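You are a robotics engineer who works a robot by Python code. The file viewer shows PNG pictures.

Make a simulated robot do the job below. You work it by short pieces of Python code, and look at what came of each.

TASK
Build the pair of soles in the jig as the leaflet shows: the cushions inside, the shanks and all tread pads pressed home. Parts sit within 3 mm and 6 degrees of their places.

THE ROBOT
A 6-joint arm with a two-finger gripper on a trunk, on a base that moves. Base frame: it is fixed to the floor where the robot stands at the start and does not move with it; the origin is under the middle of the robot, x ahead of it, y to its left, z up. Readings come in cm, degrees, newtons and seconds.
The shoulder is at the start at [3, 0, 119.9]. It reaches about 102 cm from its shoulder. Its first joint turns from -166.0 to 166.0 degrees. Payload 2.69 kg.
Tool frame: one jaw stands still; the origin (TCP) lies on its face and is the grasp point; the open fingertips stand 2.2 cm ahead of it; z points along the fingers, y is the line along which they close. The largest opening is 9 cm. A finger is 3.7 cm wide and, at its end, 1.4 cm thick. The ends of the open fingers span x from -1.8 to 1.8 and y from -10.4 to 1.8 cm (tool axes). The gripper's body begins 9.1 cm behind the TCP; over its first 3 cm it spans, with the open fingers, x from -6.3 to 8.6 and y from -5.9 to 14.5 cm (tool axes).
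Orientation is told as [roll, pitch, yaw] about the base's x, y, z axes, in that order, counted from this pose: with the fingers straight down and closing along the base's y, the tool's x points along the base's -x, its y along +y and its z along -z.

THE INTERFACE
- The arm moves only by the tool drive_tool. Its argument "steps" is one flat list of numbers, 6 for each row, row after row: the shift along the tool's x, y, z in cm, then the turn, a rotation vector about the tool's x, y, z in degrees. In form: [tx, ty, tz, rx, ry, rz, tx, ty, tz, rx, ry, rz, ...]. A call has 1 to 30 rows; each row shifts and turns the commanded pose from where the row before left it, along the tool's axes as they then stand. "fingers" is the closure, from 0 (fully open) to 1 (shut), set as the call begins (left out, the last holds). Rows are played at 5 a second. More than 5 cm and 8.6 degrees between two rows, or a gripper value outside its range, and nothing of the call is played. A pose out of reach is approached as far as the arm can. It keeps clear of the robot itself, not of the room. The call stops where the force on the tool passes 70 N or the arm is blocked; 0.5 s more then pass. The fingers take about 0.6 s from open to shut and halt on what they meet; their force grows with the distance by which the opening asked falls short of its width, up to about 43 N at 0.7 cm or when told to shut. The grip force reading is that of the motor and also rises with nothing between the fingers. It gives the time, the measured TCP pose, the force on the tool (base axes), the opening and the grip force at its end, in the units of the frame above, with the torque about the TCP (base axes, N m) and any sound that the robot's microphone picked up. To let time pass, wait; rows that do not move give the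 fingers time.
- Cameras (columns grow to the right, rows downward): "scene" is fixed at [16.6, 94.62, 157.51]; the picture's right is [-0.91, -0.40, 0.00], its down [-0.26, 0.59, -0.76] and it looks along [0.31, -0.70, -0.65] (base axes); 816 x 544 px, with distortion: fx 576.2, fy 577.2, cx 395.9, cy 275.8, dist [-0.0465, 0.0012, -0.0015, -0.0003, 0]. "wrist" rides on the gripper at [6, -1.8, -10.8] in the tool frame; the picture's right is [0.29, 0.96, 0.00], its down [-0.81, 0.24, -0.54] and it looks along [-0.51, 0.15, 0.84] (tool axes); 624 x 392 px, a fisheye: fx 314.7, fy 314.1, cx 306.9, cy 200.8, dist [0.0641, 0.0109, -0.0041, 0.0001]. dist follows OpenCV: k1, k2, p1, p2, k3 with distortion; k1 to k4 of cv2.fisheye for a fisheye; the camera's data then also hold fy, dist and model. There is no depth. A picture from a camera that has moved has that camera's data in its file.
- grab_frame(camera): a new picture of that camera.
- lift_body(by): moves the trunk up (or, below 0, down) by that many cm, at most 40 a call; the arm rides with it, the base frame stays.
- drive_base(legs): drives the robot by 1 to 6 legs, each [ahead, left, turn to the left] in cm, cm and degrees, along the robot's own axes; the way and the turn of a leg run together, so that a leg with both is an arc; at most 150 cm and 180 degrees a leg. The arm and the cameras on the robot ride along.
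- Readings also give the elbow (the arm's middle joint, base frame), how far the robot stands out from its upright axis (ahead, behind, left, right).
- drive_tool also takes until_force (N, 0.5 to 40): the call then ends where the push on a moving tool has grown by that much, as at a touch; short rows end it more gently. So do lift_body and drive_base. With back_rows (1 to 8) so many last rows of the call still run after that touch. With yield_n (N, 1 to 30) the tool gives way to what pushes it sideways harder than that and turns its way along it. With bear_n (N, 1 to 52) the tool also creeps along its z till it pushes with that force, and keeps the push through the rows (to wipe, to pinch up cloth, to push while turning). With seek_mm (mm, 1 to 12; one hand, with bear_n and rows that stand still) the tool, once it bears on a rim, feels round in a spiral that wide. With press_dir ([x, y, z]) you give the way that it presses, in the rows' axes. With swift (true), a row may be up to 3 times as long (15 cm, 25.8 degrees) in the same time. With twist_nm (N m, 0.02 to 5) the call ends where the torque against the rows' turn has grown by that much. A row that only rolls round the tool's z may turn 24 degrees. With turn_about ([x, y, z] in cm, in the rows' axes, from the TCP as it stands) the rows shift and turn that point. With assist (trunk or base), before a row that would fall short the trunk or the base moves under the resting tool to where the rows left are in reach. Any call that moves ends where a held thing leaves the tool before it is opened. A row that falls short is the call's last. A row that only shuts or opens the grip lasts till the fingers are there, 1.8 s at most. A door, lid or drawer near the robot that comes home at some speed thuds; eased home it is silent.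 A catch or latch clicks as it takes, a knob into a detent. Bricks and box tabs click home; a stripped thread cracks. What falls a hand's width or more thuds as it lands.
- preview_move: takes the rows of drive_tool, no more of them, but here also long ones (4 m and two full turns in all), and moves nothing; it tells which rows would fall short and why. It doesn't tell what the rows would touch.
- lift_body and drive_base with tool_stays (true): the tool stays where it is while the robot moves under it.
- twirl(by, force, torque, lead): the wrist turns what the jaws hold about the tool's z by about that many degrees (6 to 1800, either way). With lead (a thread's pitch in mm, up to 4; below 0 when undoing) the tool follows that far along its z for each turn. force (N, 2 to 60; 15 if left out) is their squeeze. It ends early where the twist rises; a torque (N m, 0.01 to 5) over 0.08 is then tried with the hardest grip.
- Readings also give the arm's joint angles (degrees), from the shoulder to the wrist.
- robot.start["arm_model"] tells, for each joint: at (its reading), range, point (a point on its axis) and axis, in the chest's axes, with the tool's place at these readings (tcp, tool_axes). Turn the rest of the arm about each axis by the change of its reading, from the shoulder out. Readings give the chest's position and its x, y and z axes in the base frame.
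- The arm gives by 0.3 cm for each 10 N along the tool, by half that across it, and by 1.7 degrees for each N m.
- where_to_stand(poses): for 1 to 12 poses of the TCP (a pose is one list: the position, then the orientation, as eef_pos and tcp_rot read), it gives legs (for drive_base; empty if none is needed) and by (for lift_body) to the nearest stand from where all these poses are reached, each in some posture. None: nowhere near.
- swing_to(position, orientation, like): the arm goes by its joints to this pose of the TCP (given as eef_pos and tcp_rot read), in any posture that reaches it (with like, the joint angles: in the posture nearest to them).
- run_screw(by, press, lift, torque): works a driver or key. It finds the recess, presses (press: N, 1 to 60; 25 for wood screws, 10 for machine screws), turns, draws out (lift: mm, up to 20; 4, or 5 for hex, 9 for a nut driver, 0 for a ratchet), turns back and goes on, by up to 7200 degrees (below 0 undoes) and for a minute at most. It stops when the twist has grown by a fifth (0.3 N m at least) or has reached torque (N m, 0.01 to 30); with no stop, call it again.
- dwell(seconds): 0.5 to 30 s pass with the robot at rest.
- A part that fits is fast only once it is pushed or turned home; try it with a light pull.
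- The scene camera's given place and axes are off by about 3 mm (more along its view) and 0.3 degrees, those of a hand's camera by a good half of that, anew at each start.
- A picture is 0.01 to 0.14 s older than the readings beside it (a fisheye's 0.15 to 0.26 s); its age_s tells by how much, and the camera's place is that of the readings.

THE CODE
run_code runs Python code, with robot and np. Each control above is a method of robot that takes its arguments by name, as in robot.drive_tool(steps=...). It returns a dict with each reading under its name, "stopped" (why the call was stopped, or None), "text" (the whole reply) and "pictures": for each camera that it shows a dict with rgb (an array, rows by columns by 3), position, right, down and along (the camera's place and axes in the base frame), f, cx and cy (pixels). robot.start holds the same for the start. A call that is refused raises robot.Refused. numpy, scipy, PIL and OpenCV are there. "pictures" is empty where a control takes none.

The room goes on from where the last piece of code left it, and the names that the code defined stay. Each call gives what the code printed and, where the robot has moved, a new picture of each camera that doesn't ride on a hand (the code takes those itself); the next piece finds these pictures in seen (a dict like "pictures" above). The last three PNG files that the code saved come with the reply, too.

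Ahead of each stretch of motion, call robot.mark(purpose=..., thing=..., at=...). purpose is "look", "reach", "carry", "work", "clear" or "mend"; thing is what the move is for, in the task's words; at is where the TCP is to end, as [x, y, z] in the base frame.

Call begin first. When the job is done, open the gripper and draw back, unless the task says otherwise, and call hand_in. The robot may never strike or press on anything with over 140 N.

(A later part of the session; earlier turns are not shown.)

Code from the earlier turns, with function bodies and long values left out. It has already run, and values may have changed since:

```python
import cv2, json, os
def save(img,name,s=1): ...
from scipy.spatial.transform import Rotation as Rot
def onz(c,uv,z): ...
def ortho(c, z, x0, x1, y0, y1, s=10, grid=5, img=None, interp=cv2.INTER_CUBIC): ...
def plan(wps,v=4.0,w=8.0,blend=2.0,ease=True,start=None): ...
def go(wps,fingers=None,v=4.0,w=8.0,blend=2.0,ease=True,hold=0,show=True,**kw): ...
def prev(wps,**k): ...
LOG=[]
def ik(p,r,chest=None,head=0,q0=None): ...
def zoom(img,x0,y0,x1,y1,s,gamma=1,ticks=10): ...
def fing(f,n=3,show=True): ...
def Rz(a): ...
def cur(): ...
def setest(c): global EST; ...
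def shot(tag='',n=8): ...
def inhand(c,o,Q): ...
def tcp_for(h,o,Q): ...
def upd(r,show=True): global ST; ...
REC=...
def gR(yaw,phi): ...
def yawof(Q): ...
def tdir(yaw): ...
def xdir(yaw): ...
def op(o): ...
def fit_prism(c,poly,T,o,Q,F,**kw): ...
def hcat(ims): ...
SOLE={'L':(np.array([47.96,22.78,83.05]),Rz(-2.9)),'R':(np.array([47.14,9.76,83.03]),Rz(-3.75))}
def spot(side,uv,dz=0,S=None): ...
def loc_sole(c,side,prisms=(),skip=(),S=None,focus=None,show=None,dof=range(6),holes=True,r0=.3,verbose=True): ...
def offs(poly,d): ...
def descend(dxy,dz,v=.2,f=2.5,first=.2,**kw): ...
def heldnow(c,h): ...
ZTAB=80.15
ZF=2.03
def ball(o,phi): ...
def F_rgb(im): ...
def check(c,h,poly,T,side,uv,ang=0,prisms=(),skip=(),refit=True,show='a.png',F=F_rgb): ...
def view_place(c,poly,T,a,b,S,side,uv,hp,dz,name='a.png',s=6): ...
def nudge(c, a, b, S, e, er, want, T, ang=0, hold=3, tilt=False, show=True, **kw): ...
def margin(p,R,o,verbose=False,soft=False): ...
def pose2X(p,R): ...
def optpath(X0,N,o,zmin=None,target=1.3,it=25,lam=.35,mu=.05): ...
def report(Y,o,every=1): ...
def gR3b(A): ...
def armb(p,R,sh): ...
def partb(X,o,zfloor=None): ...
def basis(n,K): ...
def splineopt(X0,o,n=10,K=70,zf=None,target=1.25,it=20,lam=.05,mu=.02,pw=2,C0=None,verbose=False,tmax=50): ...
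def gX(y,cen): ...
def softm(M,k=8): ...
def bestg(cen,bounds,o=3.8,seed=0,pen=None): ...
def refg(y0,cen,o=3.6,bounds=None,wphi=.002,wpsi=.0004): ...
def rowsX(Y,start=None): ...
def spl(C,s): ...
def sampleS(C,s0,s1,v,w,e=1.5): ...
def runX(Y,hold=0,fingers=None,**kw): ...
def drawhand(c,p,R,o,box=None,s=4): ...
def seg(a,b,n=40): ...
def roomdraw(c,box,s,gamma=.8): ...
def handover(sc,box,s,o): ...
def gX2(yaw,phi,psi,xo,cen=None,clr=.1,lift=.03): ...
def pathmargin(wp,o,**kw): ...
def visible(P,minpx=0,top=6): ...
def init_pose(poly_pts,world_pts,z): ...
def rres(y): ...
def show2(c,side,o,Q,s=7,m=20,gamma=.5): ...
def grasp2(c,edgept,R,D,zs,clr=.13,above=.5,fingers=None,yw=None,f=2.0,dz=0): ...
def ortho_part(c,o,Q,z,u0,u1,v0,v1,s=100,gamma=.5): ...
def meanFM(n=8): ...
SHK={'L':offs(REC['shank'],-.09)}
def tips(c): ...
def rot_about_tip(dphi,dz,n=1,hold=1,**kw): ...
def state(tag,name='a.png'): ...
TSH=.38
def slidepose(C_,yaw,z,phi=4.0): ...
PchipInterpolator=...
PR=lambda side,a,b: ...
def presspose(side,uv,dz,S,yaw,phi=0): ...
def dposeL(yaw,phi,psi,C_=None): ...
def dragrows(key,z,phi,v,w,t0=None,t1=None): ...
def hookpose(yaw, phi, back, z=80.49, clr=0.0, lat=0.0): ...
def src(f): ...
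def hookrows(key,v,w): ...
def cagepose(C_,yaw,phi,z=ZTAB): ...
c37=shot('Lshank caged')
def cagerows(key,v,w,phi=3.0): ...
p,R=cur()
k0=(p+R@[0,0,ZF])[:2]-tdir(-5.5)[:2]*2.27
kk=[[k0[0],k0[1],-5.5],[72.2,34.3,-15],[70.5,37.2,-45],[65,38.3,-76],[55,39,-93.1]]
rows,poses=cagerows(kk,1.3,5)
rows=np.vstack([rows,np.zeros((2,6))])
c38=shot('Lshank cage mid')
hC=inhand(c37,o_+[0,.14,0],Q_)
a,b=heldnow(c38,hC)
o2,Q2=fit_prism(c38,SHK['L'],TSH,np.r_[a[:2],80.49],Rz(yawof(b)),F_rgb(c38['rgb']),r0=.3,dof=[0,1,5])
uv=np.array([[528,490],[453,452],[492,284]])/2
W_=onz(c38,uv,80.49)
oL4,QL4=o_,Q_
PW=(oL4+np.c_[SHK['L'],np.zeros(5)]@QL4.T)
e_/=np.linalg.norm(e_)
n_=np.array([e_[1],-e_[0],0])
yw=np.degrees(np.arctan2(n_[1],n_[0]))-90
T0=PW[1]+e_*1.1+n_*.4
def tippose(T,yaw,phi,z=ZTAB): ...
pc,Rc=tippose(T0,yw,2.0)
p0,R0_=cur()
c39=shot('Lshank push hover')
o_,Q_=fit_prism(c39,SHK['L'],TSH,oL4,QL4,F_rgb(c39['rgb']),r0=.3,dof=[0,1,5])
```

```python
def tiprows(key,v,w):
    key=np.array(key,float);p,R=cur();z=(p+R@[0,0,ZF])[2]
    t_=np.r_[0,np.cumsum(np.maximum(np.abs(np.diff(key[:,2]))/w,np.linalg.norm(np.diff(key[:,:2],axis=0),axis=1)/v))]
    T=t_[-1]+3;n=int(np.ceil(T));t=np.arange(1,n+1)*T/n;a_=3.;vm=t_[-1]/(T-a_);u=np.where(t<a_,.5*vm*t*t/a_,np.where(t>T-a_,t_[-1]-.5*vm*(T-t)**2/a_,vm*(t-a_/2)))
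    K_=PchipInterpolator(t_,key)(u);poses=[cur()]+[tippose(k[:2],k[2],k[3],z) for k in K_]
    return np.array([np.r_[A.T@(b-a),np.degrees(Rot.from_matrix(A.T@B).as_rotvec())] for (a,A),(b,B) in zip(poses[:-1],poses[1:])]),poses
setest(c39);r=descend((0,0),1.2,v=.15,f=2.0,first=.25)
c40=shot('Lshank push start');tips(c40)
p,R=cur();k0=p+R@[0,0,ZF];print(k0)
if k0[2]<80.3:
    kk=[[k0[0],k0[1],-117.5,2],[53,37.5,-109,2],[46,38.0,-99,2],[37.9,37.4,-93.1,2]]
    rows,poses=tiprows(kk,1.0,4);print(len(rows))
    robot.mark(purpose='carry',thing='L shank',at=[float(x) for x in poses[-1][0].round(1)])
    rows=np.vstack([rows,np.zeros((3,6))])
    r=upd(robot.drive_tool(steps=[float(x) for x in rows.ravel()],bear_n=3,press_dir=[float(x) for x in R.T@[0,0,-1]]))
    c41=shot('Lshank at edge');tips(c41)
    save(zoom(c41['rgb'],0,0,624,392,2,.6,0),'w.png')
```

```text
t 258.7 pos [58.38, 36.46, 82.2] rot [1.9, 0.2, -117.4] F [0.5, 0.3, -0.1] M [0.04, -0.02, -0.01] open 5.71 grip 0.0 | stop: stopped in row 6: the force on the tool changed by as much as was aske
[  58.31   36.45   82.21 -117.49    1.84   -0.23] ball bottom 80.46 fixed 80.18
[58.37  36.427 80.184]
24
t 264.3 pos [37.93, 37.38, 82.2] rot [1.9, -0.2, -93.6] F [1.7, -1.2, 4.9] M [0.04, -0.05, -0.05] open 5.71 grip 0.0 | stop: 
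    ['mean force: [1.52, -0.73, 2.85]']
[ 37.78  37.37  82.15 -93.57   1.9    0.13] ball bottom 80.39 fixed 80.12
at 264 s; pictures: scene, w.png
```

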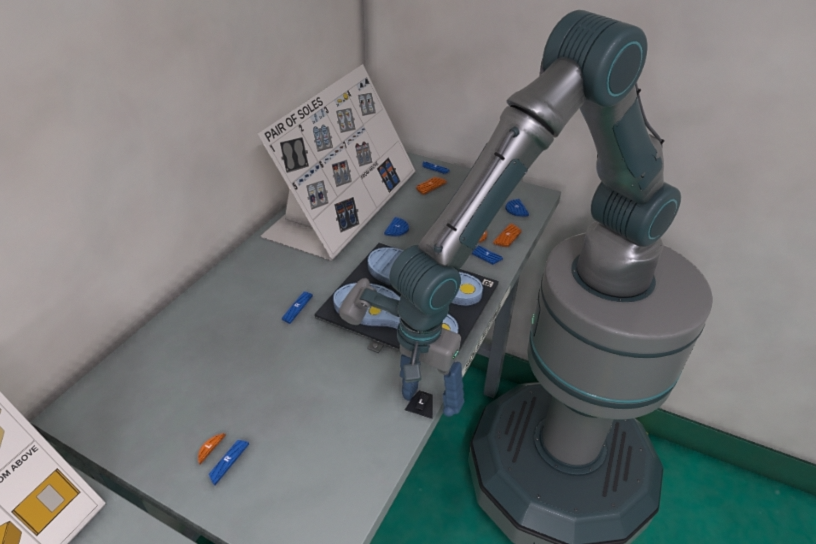

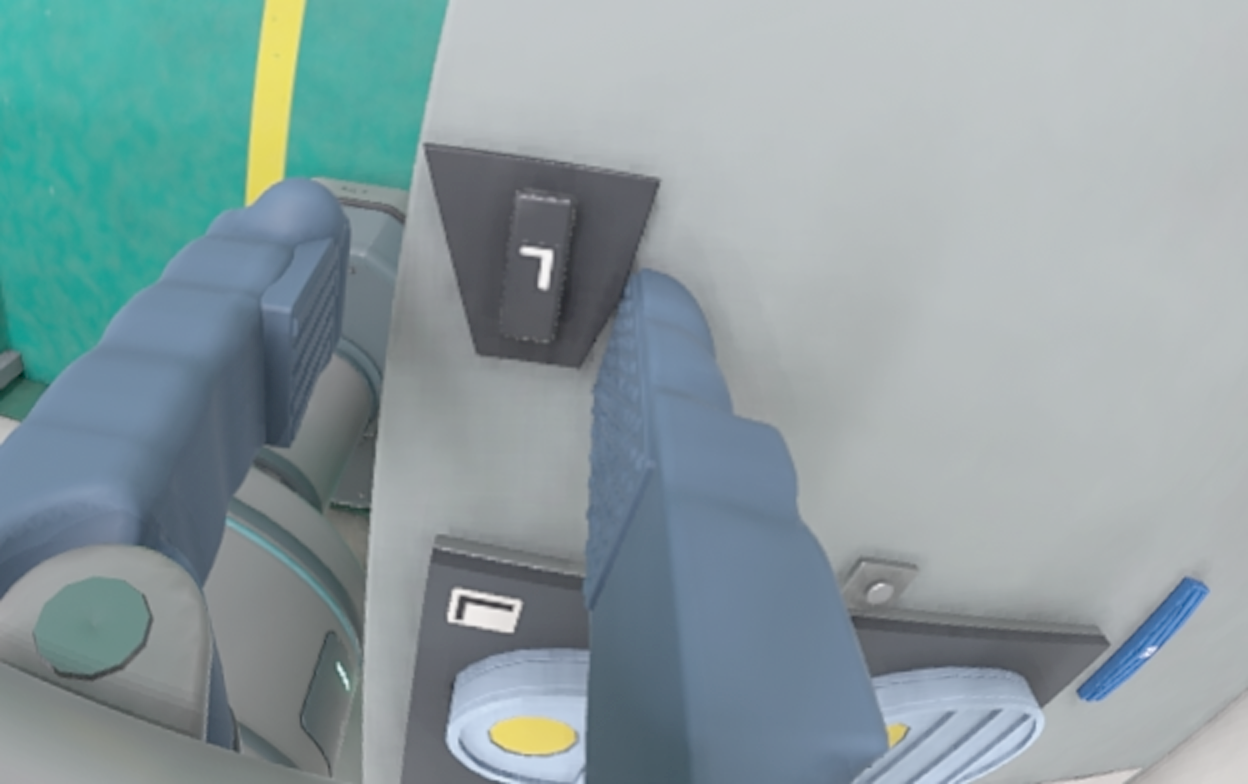

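```python
uv=np.array([[580,366],[659,179],[426,144],[477,353]])/2
W_=onz(c41,uv,80.49)
o_,Q_=init_pose(SHK['L'][[0,2,3,4]],W_[:,:2],80.49)
o_,Q_=fit_prism(c41,SHK['L'],TSH,o_,Q_,F_rgb(c41['rgb']),r0=.3,dof=[0,1,5]);print(o_,yawof(Q_))
oL5,QL5=o_,Q_
PW=(oL5+np.c_[SHK['L'],np.zeros(5)]@QL5.T);print(PW.round(2));print(((PW-c41['p'])@c41['R']).round(2))
E_=onz(c41,np.array([[448,5],[430,100],[405,225],[385,360],[368,540]])/2,80.12);print(E_.round(2))
save(show2(c41,'L',o_,Q_,s=5),'a.png')
save(ortho(c41,80.12,30,40,35,45,90,1),'b.png')
for o in (4.45,4.6): 
    for ph_ in (9,9.6): print(o,ph_,'nose centre over table',round(ZF*np.cos(np.radians(ph_))-ball(o,ph_)[1],2), 'h',round(ball(o,ph_)[0]-ZF*np.sin(np.radians(ph_)),2))
```

```text
fit [36.21  37.608 80.49 ] [  0.      0.    -86.732] n 80 / 99 med 0.014 grow 0.0
[36.21  37.608 80.49 ] -86.732000983709
[[37.29 36.46 80.49]
 [37.81 38.62 80.49]
 [37.95 41.04 80.49]
 [33.28 40.78 80.49]
 [34.95 36.32 80.49]]
[[-0.94 -0.49  1.65]
 [ 1.25 -0.11  1.66]
 [ 3.68 -0.12  1.65]
 [ 3.12 -4.76  1.5 ]
 [-1.22 -2.82  1.57]]
[[33.26 43.54 80.12]
 [33.2  41.65 80.12]
 [32.98 38.95 80.12]
 [32.75 35.51 80.12]
 [32.34 29.17 80.12]]
4.45 9 nose centre over table 0.12 h -5.08
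4.45 9.6 nose centre over table 0.07 h -5.08
4.6 9 nose centre over table 0.1 h -5.23
4.6 9.6 nose centre over table 0.05 h -5.23
at 264 s; pictures: a.png, b.png
```

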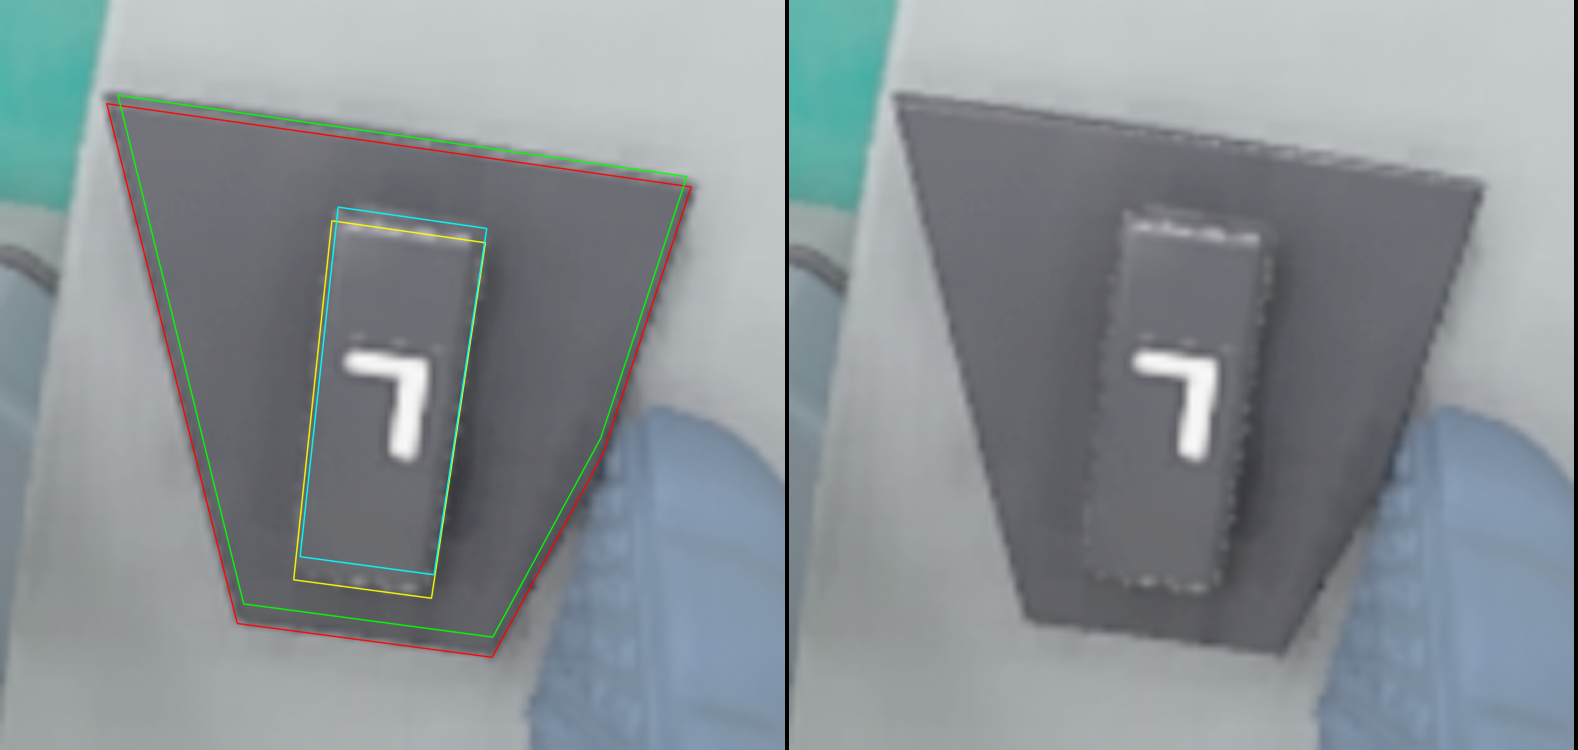

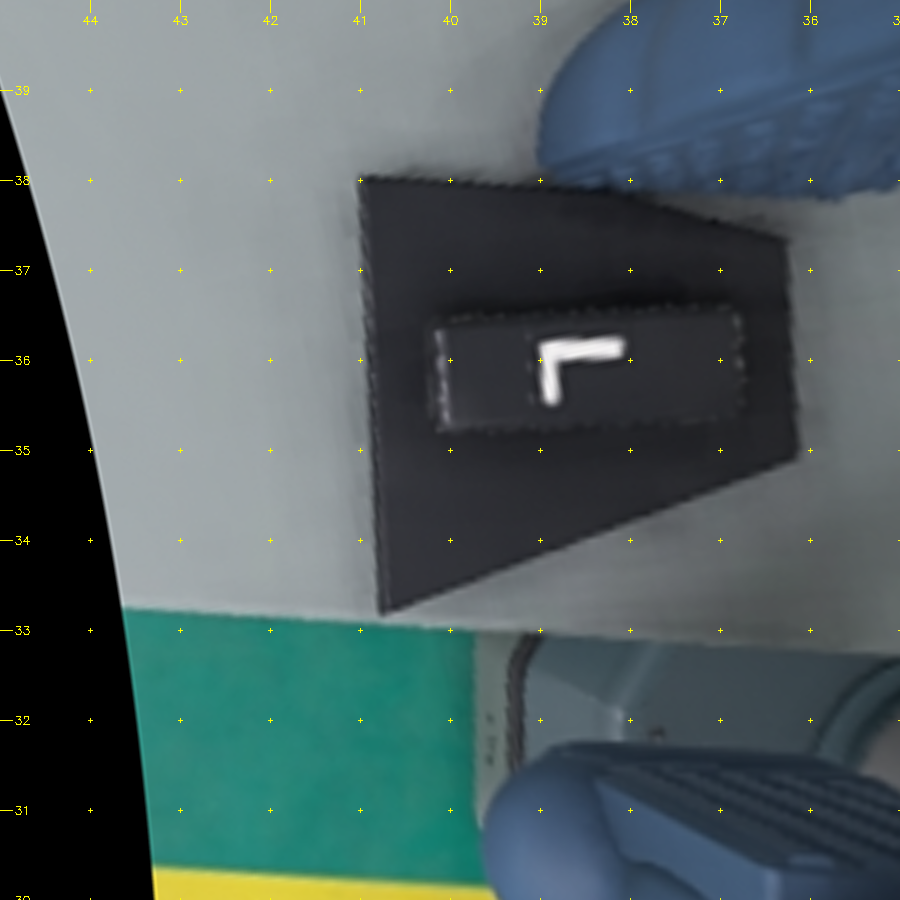

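```python
yw=-93.3;e_=xdir(yw);n_=tdir(yw)
Tm=PW[1]+(PW[2]-PW[1])*.55
pc,Rc=tippose(Tm+n_*.35,yw,9.4);print(pc)
robot.mark(purpose='reach',thing='L shank',at=[float(x) for x in (pc-n_*.9).round(1)])
setest(c41);p0,R0_=cur()
rows=plan([(p0+n_*.25+[0,0,.45],R0_),(pc+[0,0,.55],Rc)],v=.9,w=3,blend=.2)
rows=np.vstack([rows,np.zeros((1,6))])
r=upd(robot.drive_tool(steps=[float(x) for x in rows.ravel()]))
r=descend((0,0),.9,v=.15,f=2.0,first=.15)
c42=shot('Lshank edge touch');tips(c42)
o_,Q_=fit_prism(c42,SHK['L'],TSH,oL5,QL5,F_rgb(c42['rgb']),r0=.3,dof=[0,1,5]);print(o_,yawof(Q_))
PW=(o_+np.c_[SHK['L'],np.zeros(5)]@Q_.T);print(PW.round(2));print(((PW-c42['p'])@c42['R']).round(2))
save(ortho(c42,80.12,30,40,35,45,90,1),'b.png')
```

```text
[37.902 39.951 82.153]
t 265.8 pos [37.99, 40.01, 82.67] rot [9.5, 0.0, -93.1] F [-0.1, -0.3, 0.9] M [0.01, -0.01, 0.0] open 5.71 grip 0.0 | stop: 
t 267.4 pos [38.0, 40.1, 82.18] rot [9.5, -0.1, -93.1] F [-0.9, 0.4, 2.5] M [-0.06, 0.01, 0.0] open 5.71 grip 0.1 | stop: stopped in row 5: the force on the tool changed by as much as was aske
[ 37.96  40.07  82.19 -93.1    9.5    0.  ] ball bottom 79.62 fixed 80.19
fit [36.264 37.568 80.49 ] [  0.      0.    -86.238] n 156 / 177 med 0.023 grow 0.0
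[36.264 37.568 80.49 ] -86.23815767821041
[[37.35 36.43 80.49]
 [37.85 38.59 80.49]
 [37.97 41.02 80.49]
 [33.3  40.71 80.49]
 [35.01 36.27 80.49]]
[[-3.67 -0.69  1.61]
 [-1.48 -0.31  1.67]
 [ 0.95 -0.33  1.67]
 [ 0.39 -4.9   0.91]
 [-3.95 -2.99  1.23]]
at 267 s; pictures: scene, b.png
```

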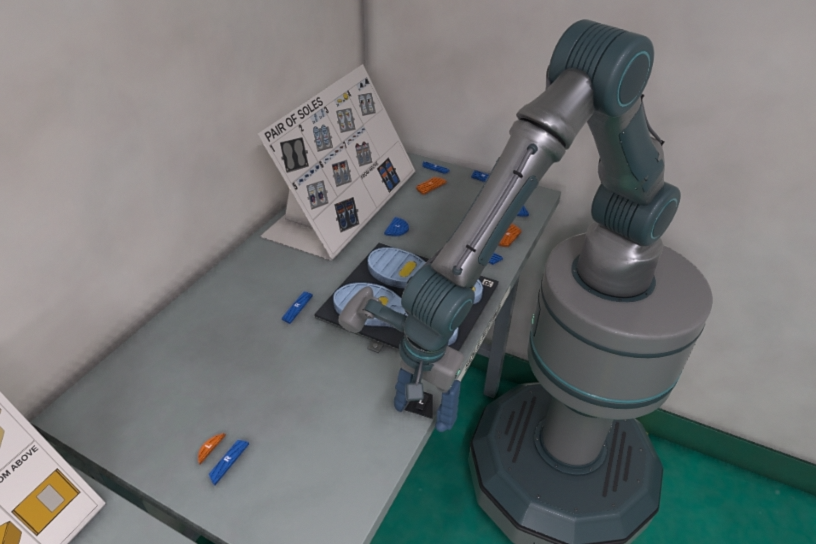

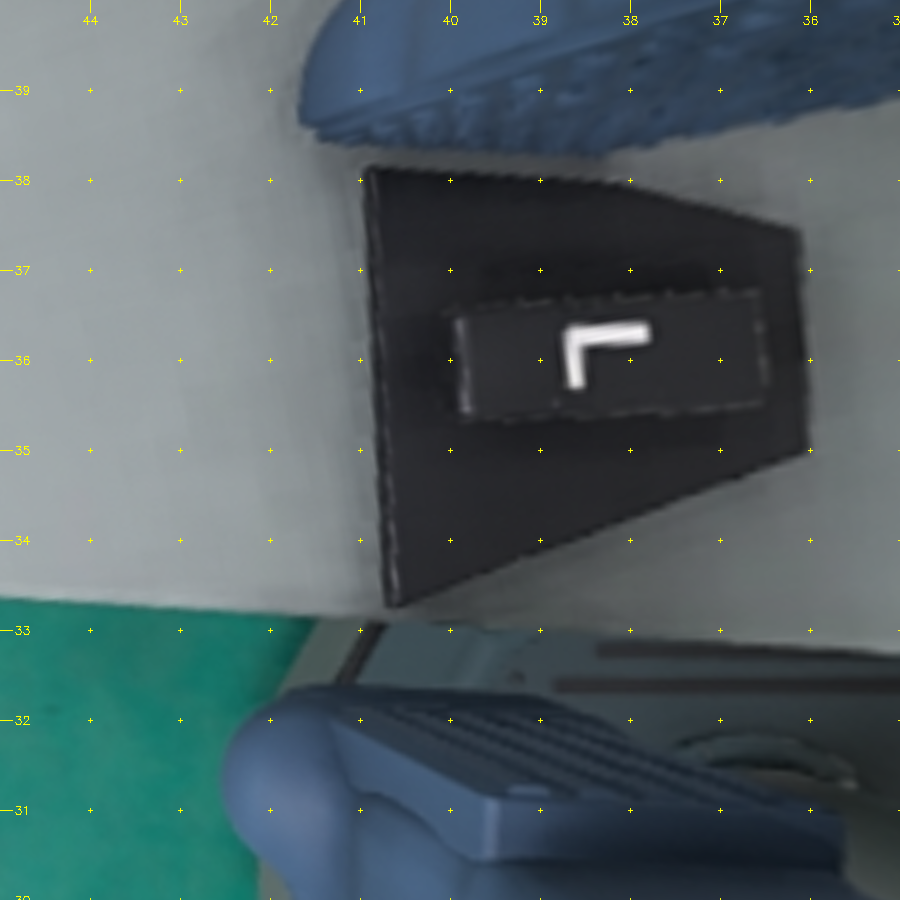

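```python
setest(c42);p,R=cur()
rows=np.vstack([np.tile(np.r_[R.T@(-n_*1.3/4),0,0,0],(4,1)),np.zeros((2,6))])
r=upd(robot.drive_tool(steps=[float(x) for x in rows.ravel()],bear_n=2,press_dir=[float(x) for x in R.T@[0,0,-1]]))
c43=shot('Lshank overhang');tips(c43)
o_,Q_=fit_prism(c43,SHK['L'],TSH,o_-n_*1.0,Q_,F_rgb(c43['rgb']),r0=.3,dof=[0,1,5]);print(o_,yawof(Q_))
PW=(o_+np.c_[SHK['L'],np.zeros(5)]@Q_.T);print(PW.round(2));print(((PW-c43['p'])@c43['R']).round(2))
if PW[3,0]<32.65 and abs(o_[0]-35.3)<.4:
    r=fing(op(4.28),5)
    c44=shot('Lshank gripped');tips(c44)
    o_,Q_=fit_prism(c44,SHK['L'],TSH,o_,Q_,F_rgb(c44['rgb']),r0=.2,dof=[0,1,5]);print(o_,yawof(Q_))
    save(show2(c44,'L',o_,Q_,s=5,m=30),'a.png')
```

```text
t 268.7 pos [36.71, 40.07, 82.08] rot [9.6, -0.1, -93.1] F [2.4, -1.5, 3.9] M [-0.08, -0.04, 0.02] open 5.71 grip 0.0 | stop: 
    ['mean force: [1.5, -0.34, 2.06]']
[ 36.69  40.06  82.11 -93.09   9.55   0.  ] ball bottom 79.53 fixed 80.11
fit [35.215 37.677 80.49 ] [  0.      0.    -85.311] n 149 / 177 med 0.023 grow -0.0
[35.215 37.677 80.49 ] -85.31051422475682
[[36.32 36.55 80.49]
 [36.79 38.73 80.49]
 [36.87 41.15 80.49]
 [32.2  40.77 80.49]
 [33.98 36.36 80.49]]
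[[-3.52 -0.44  1.57]
 [-1.32 -0.1   1.63]
 [ 1.11 -0.15  1.62]
 [ 0.47 -4.72  0.85]
 [-3.83 -2.74  1.19]]
t 270.1 pos [36.67, 40.12, 82.26] rot [9.6, -0.1, -93.1] F [-0.6, -0.3, 1.7] M [0.02, 0.02, 0.01] open 4.56 grip 16.3 | stop: 
    ['mean force: [0.37, -0.71, 1.66]']
[ 36.62  40.14  82.19 -93.1    9.52   0.05] ball bottom 79.69 fixed 80.18
fit [35.201 37.67  80.49 ] [  0.      0.    -85.556] n 148 / 177 med 0.023 grow -0.0
[35.201 37.67  80.49 ] -85.55586434352233
at 270 s; pictures: scene, a.png
```

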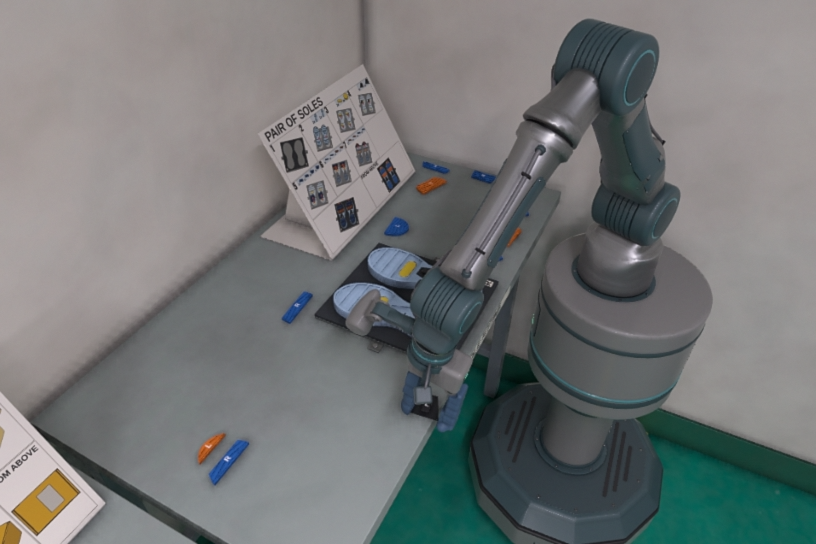

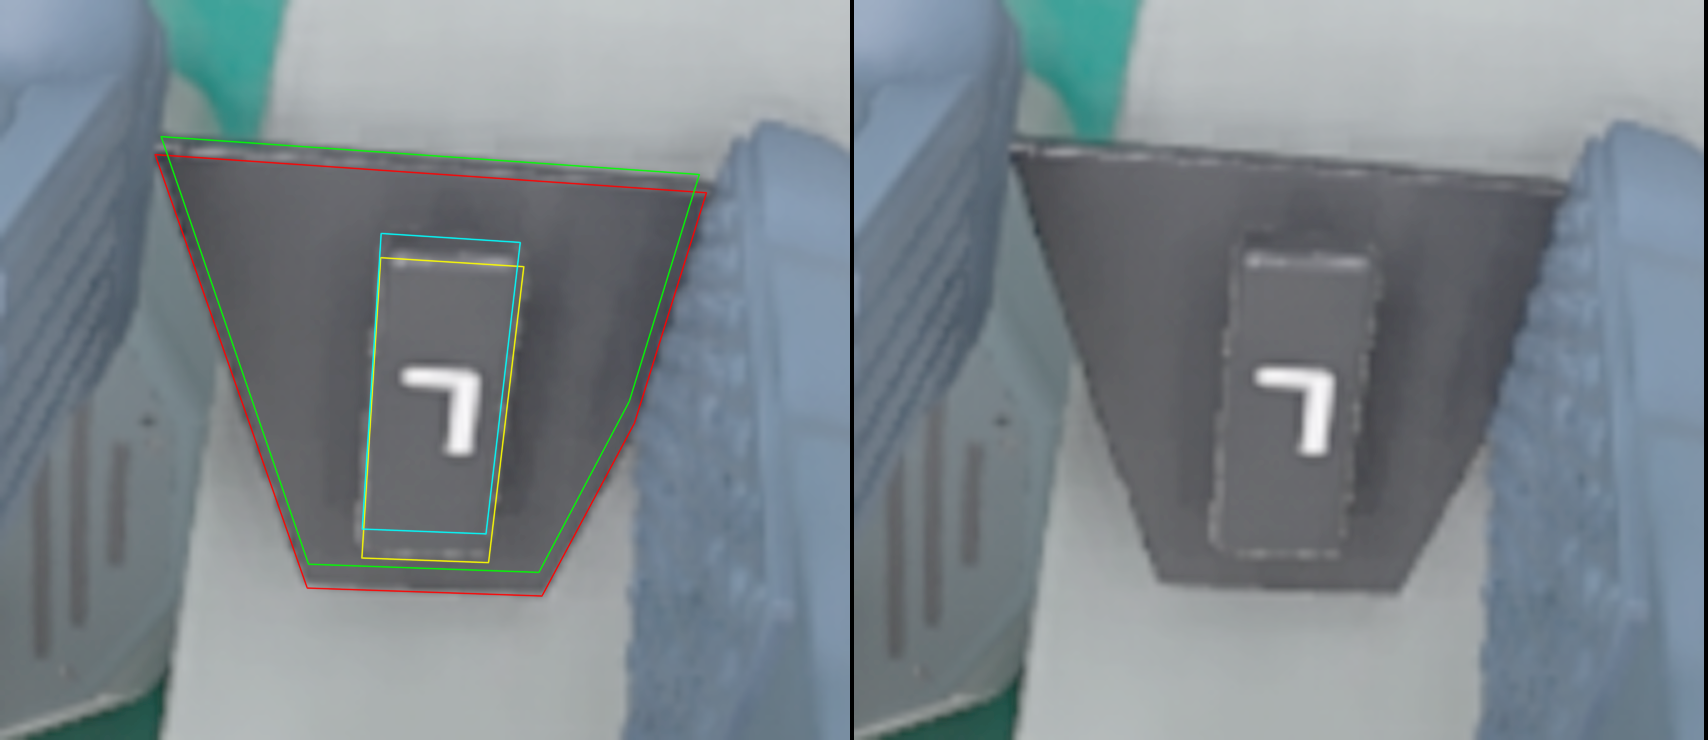

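```python
hS=inhand(c44,o_,Q_)
tgt=spot('L',(0,0));Qt=SOLE['L'][1]
pT,RT=tcp_for(hS,tgt+[0,0,TSH+1.4],Qt);print(pT,pose2X(pT,RT))
robot.mark(purpose='carry',thing='L shank',at=[float(x) for x in (pT-[0,0,.9]).round(1)])
setest(c44);p0,R0_=cur()
wp=[(p0+[0,0,2.0],R0_),(p0+[2.0,-1.5,5.2],R0_@Rot.from_euler('z',-8,degrees=True).as_matrix()),(pT+[0,0,1.2],RT),(pT,RT)];prev(wp,v=2.5,w=7,blend=1.0)
print(pathmargin(wp,4.6,v=2.5,w=7,blend=1.0))
go(wp,v=2.5,w=7,blend=1.0,hold=4)
c45=shot('Lshank hover');tips(c45)
a,b=heldnow(c45,hS)
a,b,S,e,er=check(c45,hS,SHK['L'],TSH,'L',(0,0),prisms=PR('L',a,b),skip=('round','obl'),show='a.png')
save(show2(c45,'L',a,b,s=5,m=30),'b.png')
```

```text
[45.679 24.67  86.476] [ 45.679  24.67   86.476 -10.393   9.519   0.052]
16 every row is in reach
[9. 9. 9. 9. 9. 9. 9. 9. 9. 9. 9. 9. 9. 9. 9. 9.]
t 274.2 pos [45.8, 24.56, 86.22] rot [9.4, -0.1, -10.4] F [-0.4, -0.5, -0.1] M [-0.01, -0.03, -0.01] open 4.56 grip 17.3 | stop: 
    ['mean force: [0.13, -0.2, -0.45]']
[ 45.77  24.56  86.34 -10.41   9.41   0.13] ball bottom 83.85 fixed 84.34
   shift in hand [ 0.009  0.001 -0.   ] -0.34
fit [48.005 22.882 83.094] [-0.005 -0.039 -3.009] n 418 / 785 med 0.02 grow 0.0
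   bottom - place (sole axes) [ 0.052 -0.039  1.175] turn [-0.117 -0.027 -0.202]
at 274 s; pictures: scene, a.png, b.png
```

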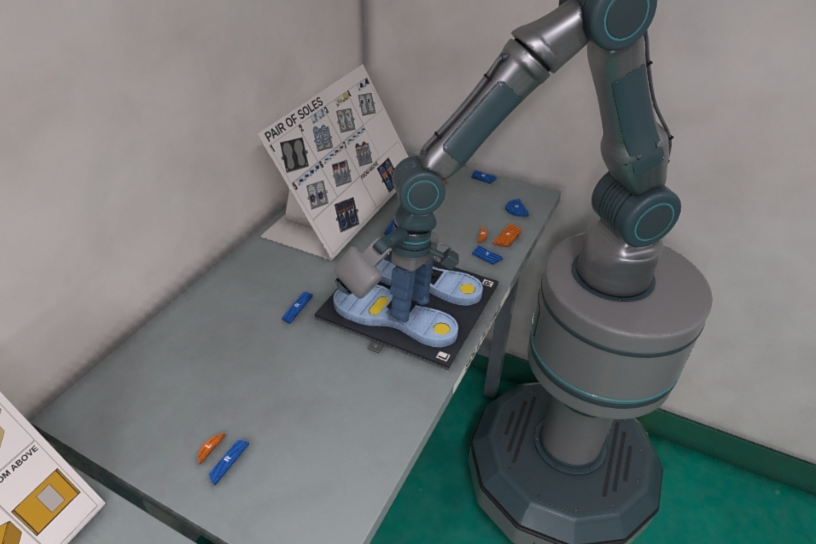

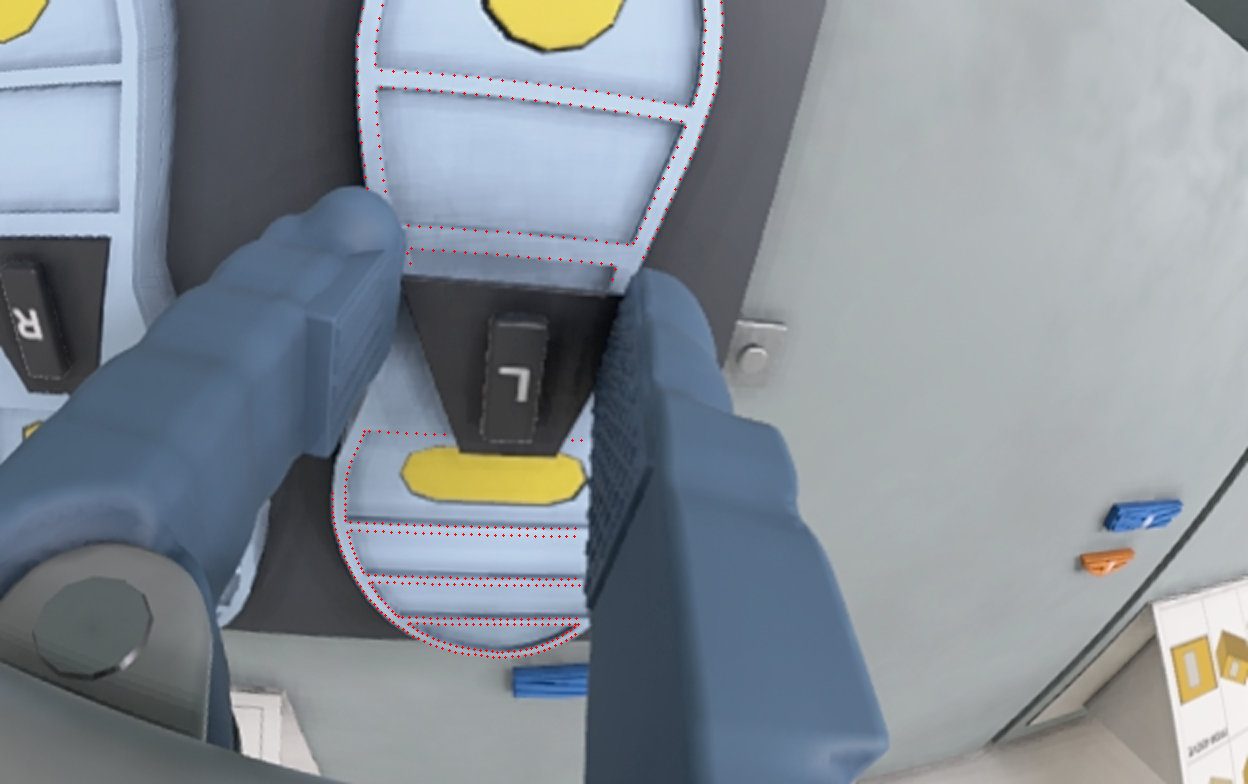

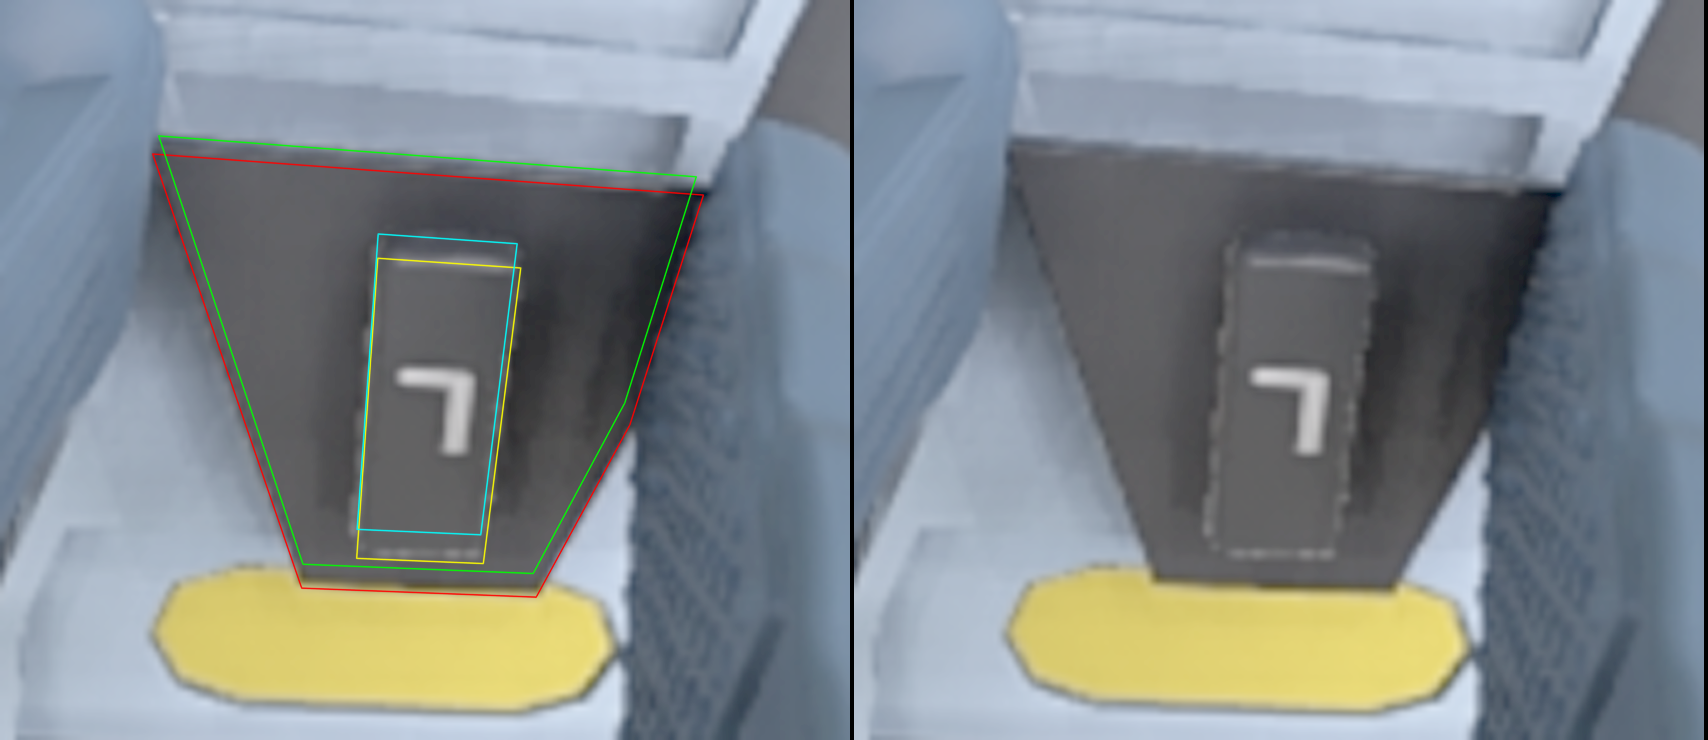

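```python
hS=inhand(c45,a,b)
r=nudge(c45,a,b,S,e,er,(0,0,.45),TSH,hold=3)
c46=shot('Lshank low');tips(c46)
a,b=heldnow(c46,hS)
a,b,S,e,er=check(c46,hS,SHK['L'],TSH,'L',(0,0),prisms=PR('L',a,b),skip=('round','obl'),show='a.png')
view_place(c46,SHK['L'],TSH,a,b,S,'L',(0,0),REC['shank'] if 'shank' in REC else offs(SHK['L'],.09),0,'b.png',s=5);print(REC.keys())
```

```text
t 275.1 pos [45.73, 24.57, 85.65] rot [9.4, -0.1, -9.9] F [-0.2, -0.7, -0.8] M [0.02, -0.02, -0.01] open 4.56 grip 16.9 | stop: 
    ['mean force: [-0.02, 0.09, -0.1]']
[45.63 24.62 85.69 -9.9   9.39  0.12] ball bottom 83.2 fixed 83.68
   shift in hand [ 0.003 -0.001  0.   ] -0.06
fit [47.842 22.855 83.06 ] [-0.028  0.004 -3.036] n 417 / 785 med 0.022 grow 0.0
   bottom - place (sole axes) [0.088 0.063 0.557] turn [-0.106 -0.06   0.279]
dict_keys(['heel', 'hf', 'ball', 's1', 's2', 'toe', 'shank'])
at 275 s; pictures: scene, a.png, b.png
```

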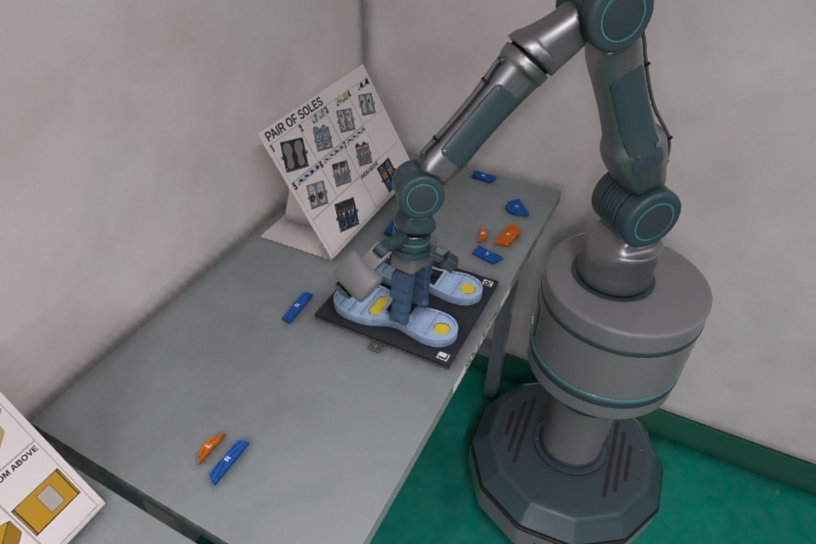

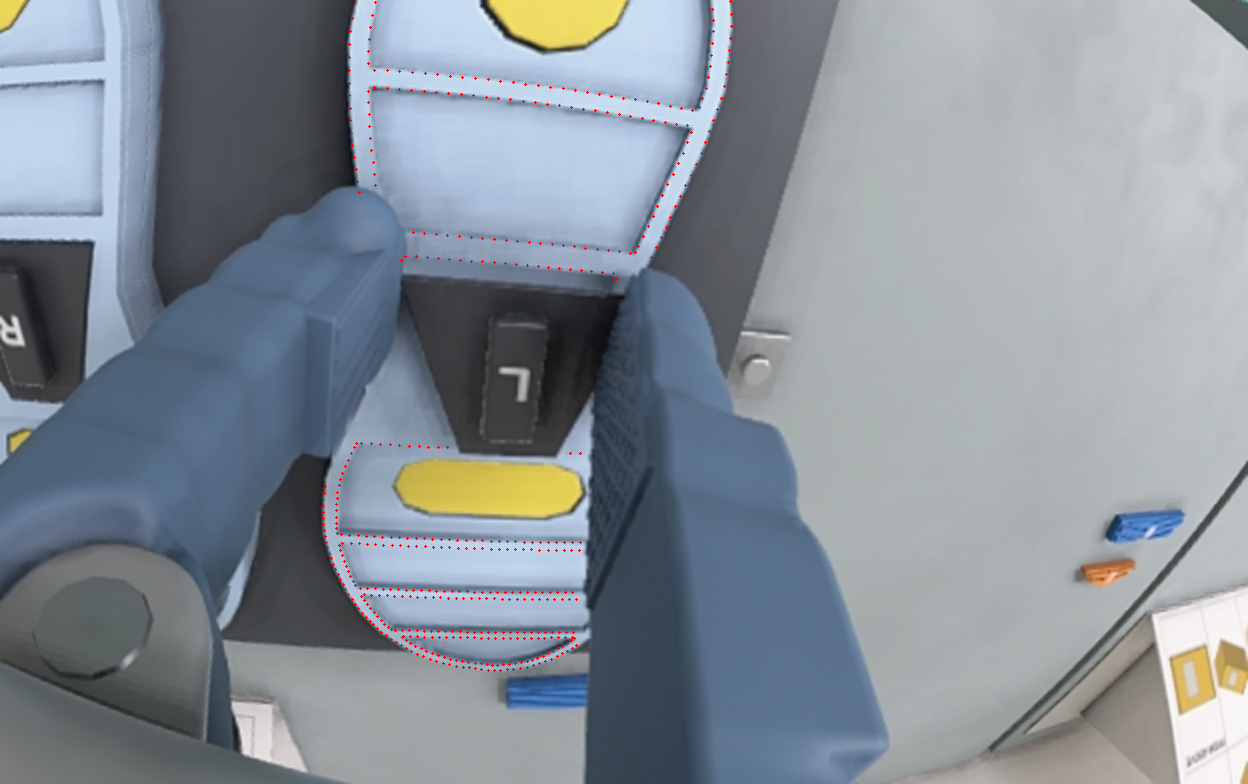

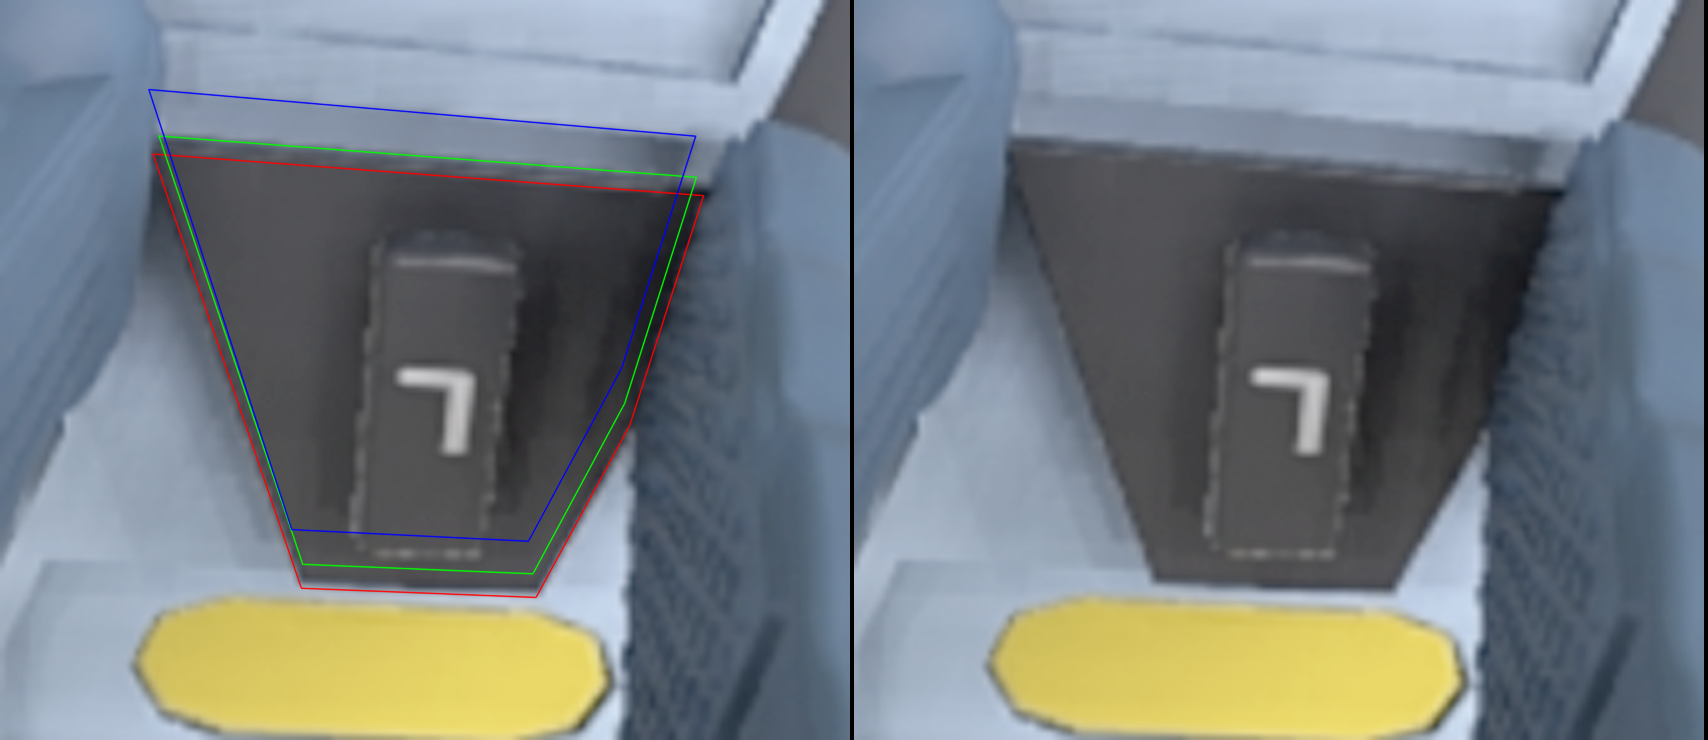

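```python
er2=er.copy();er2[2]*=.5
r=nudge(c46,a,b,S,e,er2,(0,0,.41),TSH,hold=3)
c47=shot('Lshank low2');tips(c47)
a,b=heldnow(c47,hS)
a,b,S,e,er=check(c47,hS,SHK['L'],TSH,'L',(0,0),prisms=PR('L',a,b),skip=('round','obl'),show=None)
```

```text
t 276.0 pos [45.65, 24.57, 85.47] rot [9.4, -0.1, -9.9] F [-0.3, 1.1, 0.3] M [0.01, 0.02, 0.01] open 4.56 grip 17.2 | stop: 
    ['mean force: [0.25, 0.04, -0.19]']
[45.64 24.6  85.48 -9.88  9.38  0.15] ball bottom 83.0 fixed 83.48
   shift in hand [ 0.005 -0.002  0.   ] -0.09
fit [47.988 22.936 83.037] [-0.033 -0.083 -2.967] n 386 / 785 med 0.018 grow 0.0
   bottom - place (sole axes) [-0.045 -0.048  0.373] turn [-0.119  0.003  0.206]
at 276 s; pictures: scene
```

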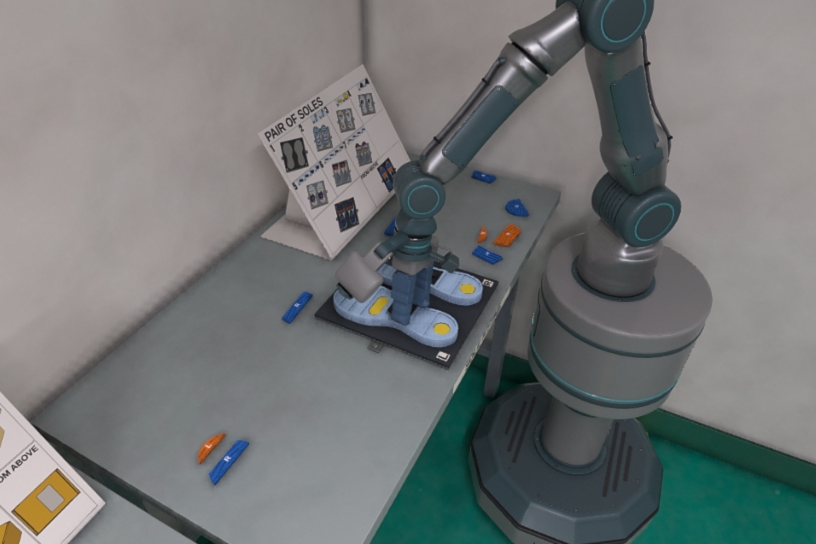

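```python
r=fing(op(5.0),4)
c48=shot('Lshank released');tips(c48)
S=loc_sole(c48,'L',[(SHK['L'],TSH,S[0]+[0,0,.08],S[1])]+PR('L',S[0]+[0,0,.08],S[1]),skip=('round','obl'),S=S)
o_,Q_=S[0]+[0,0,.08],S[1]
save(show2(c48,'L',o_,Q_,s=5,m=30),'a.png')
o2,Q2=fit_prism(c48,SHK['L'],TSH,o_,Q_,F_rgb(c48['rgb']),r0=.2,dof=[0,1,2,5]);print(S[1].T@(o2-S[0]),yawof(S[1].T@Q2))
```

```text
t 277.2 pos [45.69, 24.59, 85.51] rot [9.3, -0.1, -10.4] F [0.0, -0.7, -1.0] M [0.03, -0.02, 0.0] open 4.94 grip 0.0 | stop: 
    ['mean force: [0.0, 0.14, 0.13]']
[ 45.64  24.65  85.5  -10.4    9.27   0.09] ball bottom 82.99 fixed 83.5
fit [47.971 22.966 83.034] [ 0.01  -0.012 -3.038] n 402 / 785 med 0.019 grow 0.0
fit [47.809 22.917 83.355] [ 0.01  -0.012 -3.27 ] n 151 / 177 med 0.02 grow 0.0
[-0.159 -0.058  0.321] -0.2313773066431203
at 277 s; pictures: scene, a.png
```

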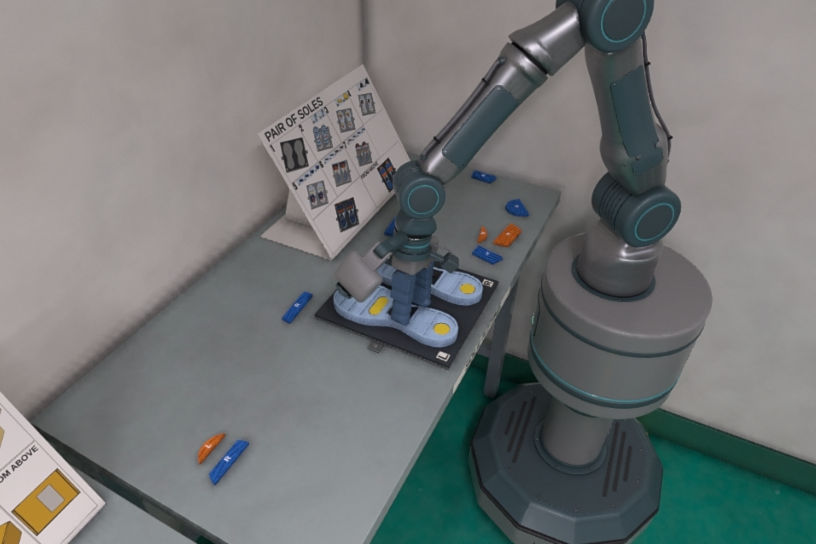

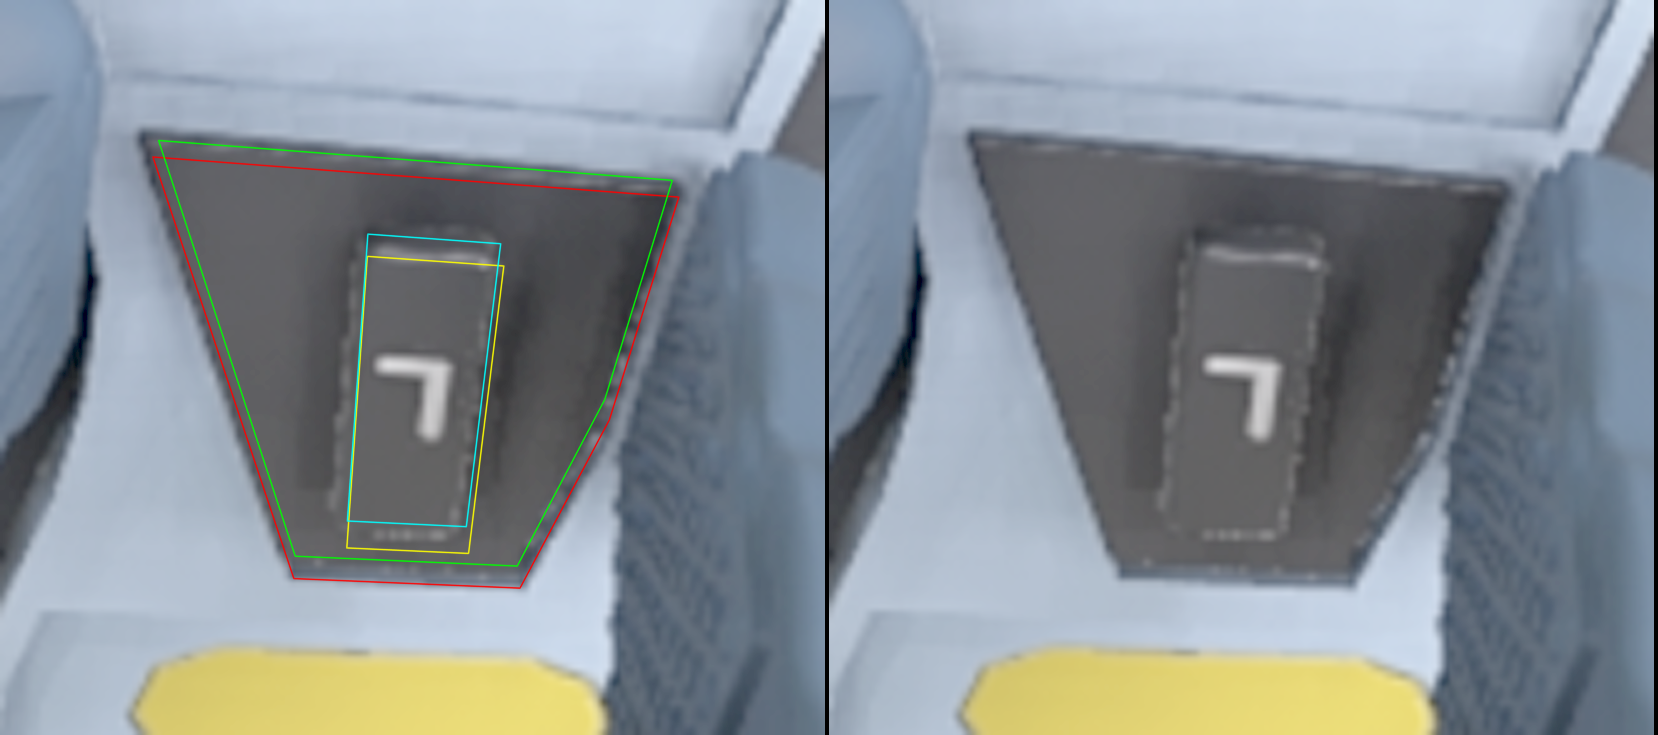

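```python
SL=S
im=ortho_part(c48,S[0],S[1],0,-4.6,2.2,-3.6,2.8,s=130,gamma=.55)
im2=im.copy()
P=REC['shank'];cv2.polylines(im2,[np.c_[(P[:,0]+4.6)*130,(2.8-P[:,1])*130].astype(np.int32)],True,(255,0,0),1)
save(hcat([im,im2]),'a.png')
print(S[1].T@(c48['position']-S[0]))
print([(i,l['tag']) for i,l in enumerate(LOG)][-32:])
```

```text
[-8.848 -1.121 12.958]
[(69, 'overSR'), (70, 'atSR7'), (71, 'atSR8'), (72, 'edgeSR'), (73, 'edgeSR2'), (74, 'edgeSR3'), (75, 'edgeSR4'), (76, 'edgeSR5'), (77, 'gripSR7'), (78, 'overSoleR'), (79, 'overSoleR2'), (80, 'overSoleR3'), (81, 'relSR'), (82, 'pressSR'), (83, 'hoverSL'), (84, 'dragSL'), (85, 'Lshank hover2'), (86, 'Lshank hook'), (87, 'Lshank hook mid'), (88, 'Lshank cage hover'), (89, 'Lshank caged'), (90, 'Lshank cage mid'), (91, 'Lshank push hover'), (92, 'Lshank push start'), (93, 'Lshank at edge'), (94, 'Lshank edge touch'), (95, 'Lshank overhang'), (96, 'Lshank gripped'), (97, 'Lshank hover'), (98, 'Lshank low'), (99, 'Lshank low2'), (100, 'Lshank released')]
at 277 s; pictures: a.png
```

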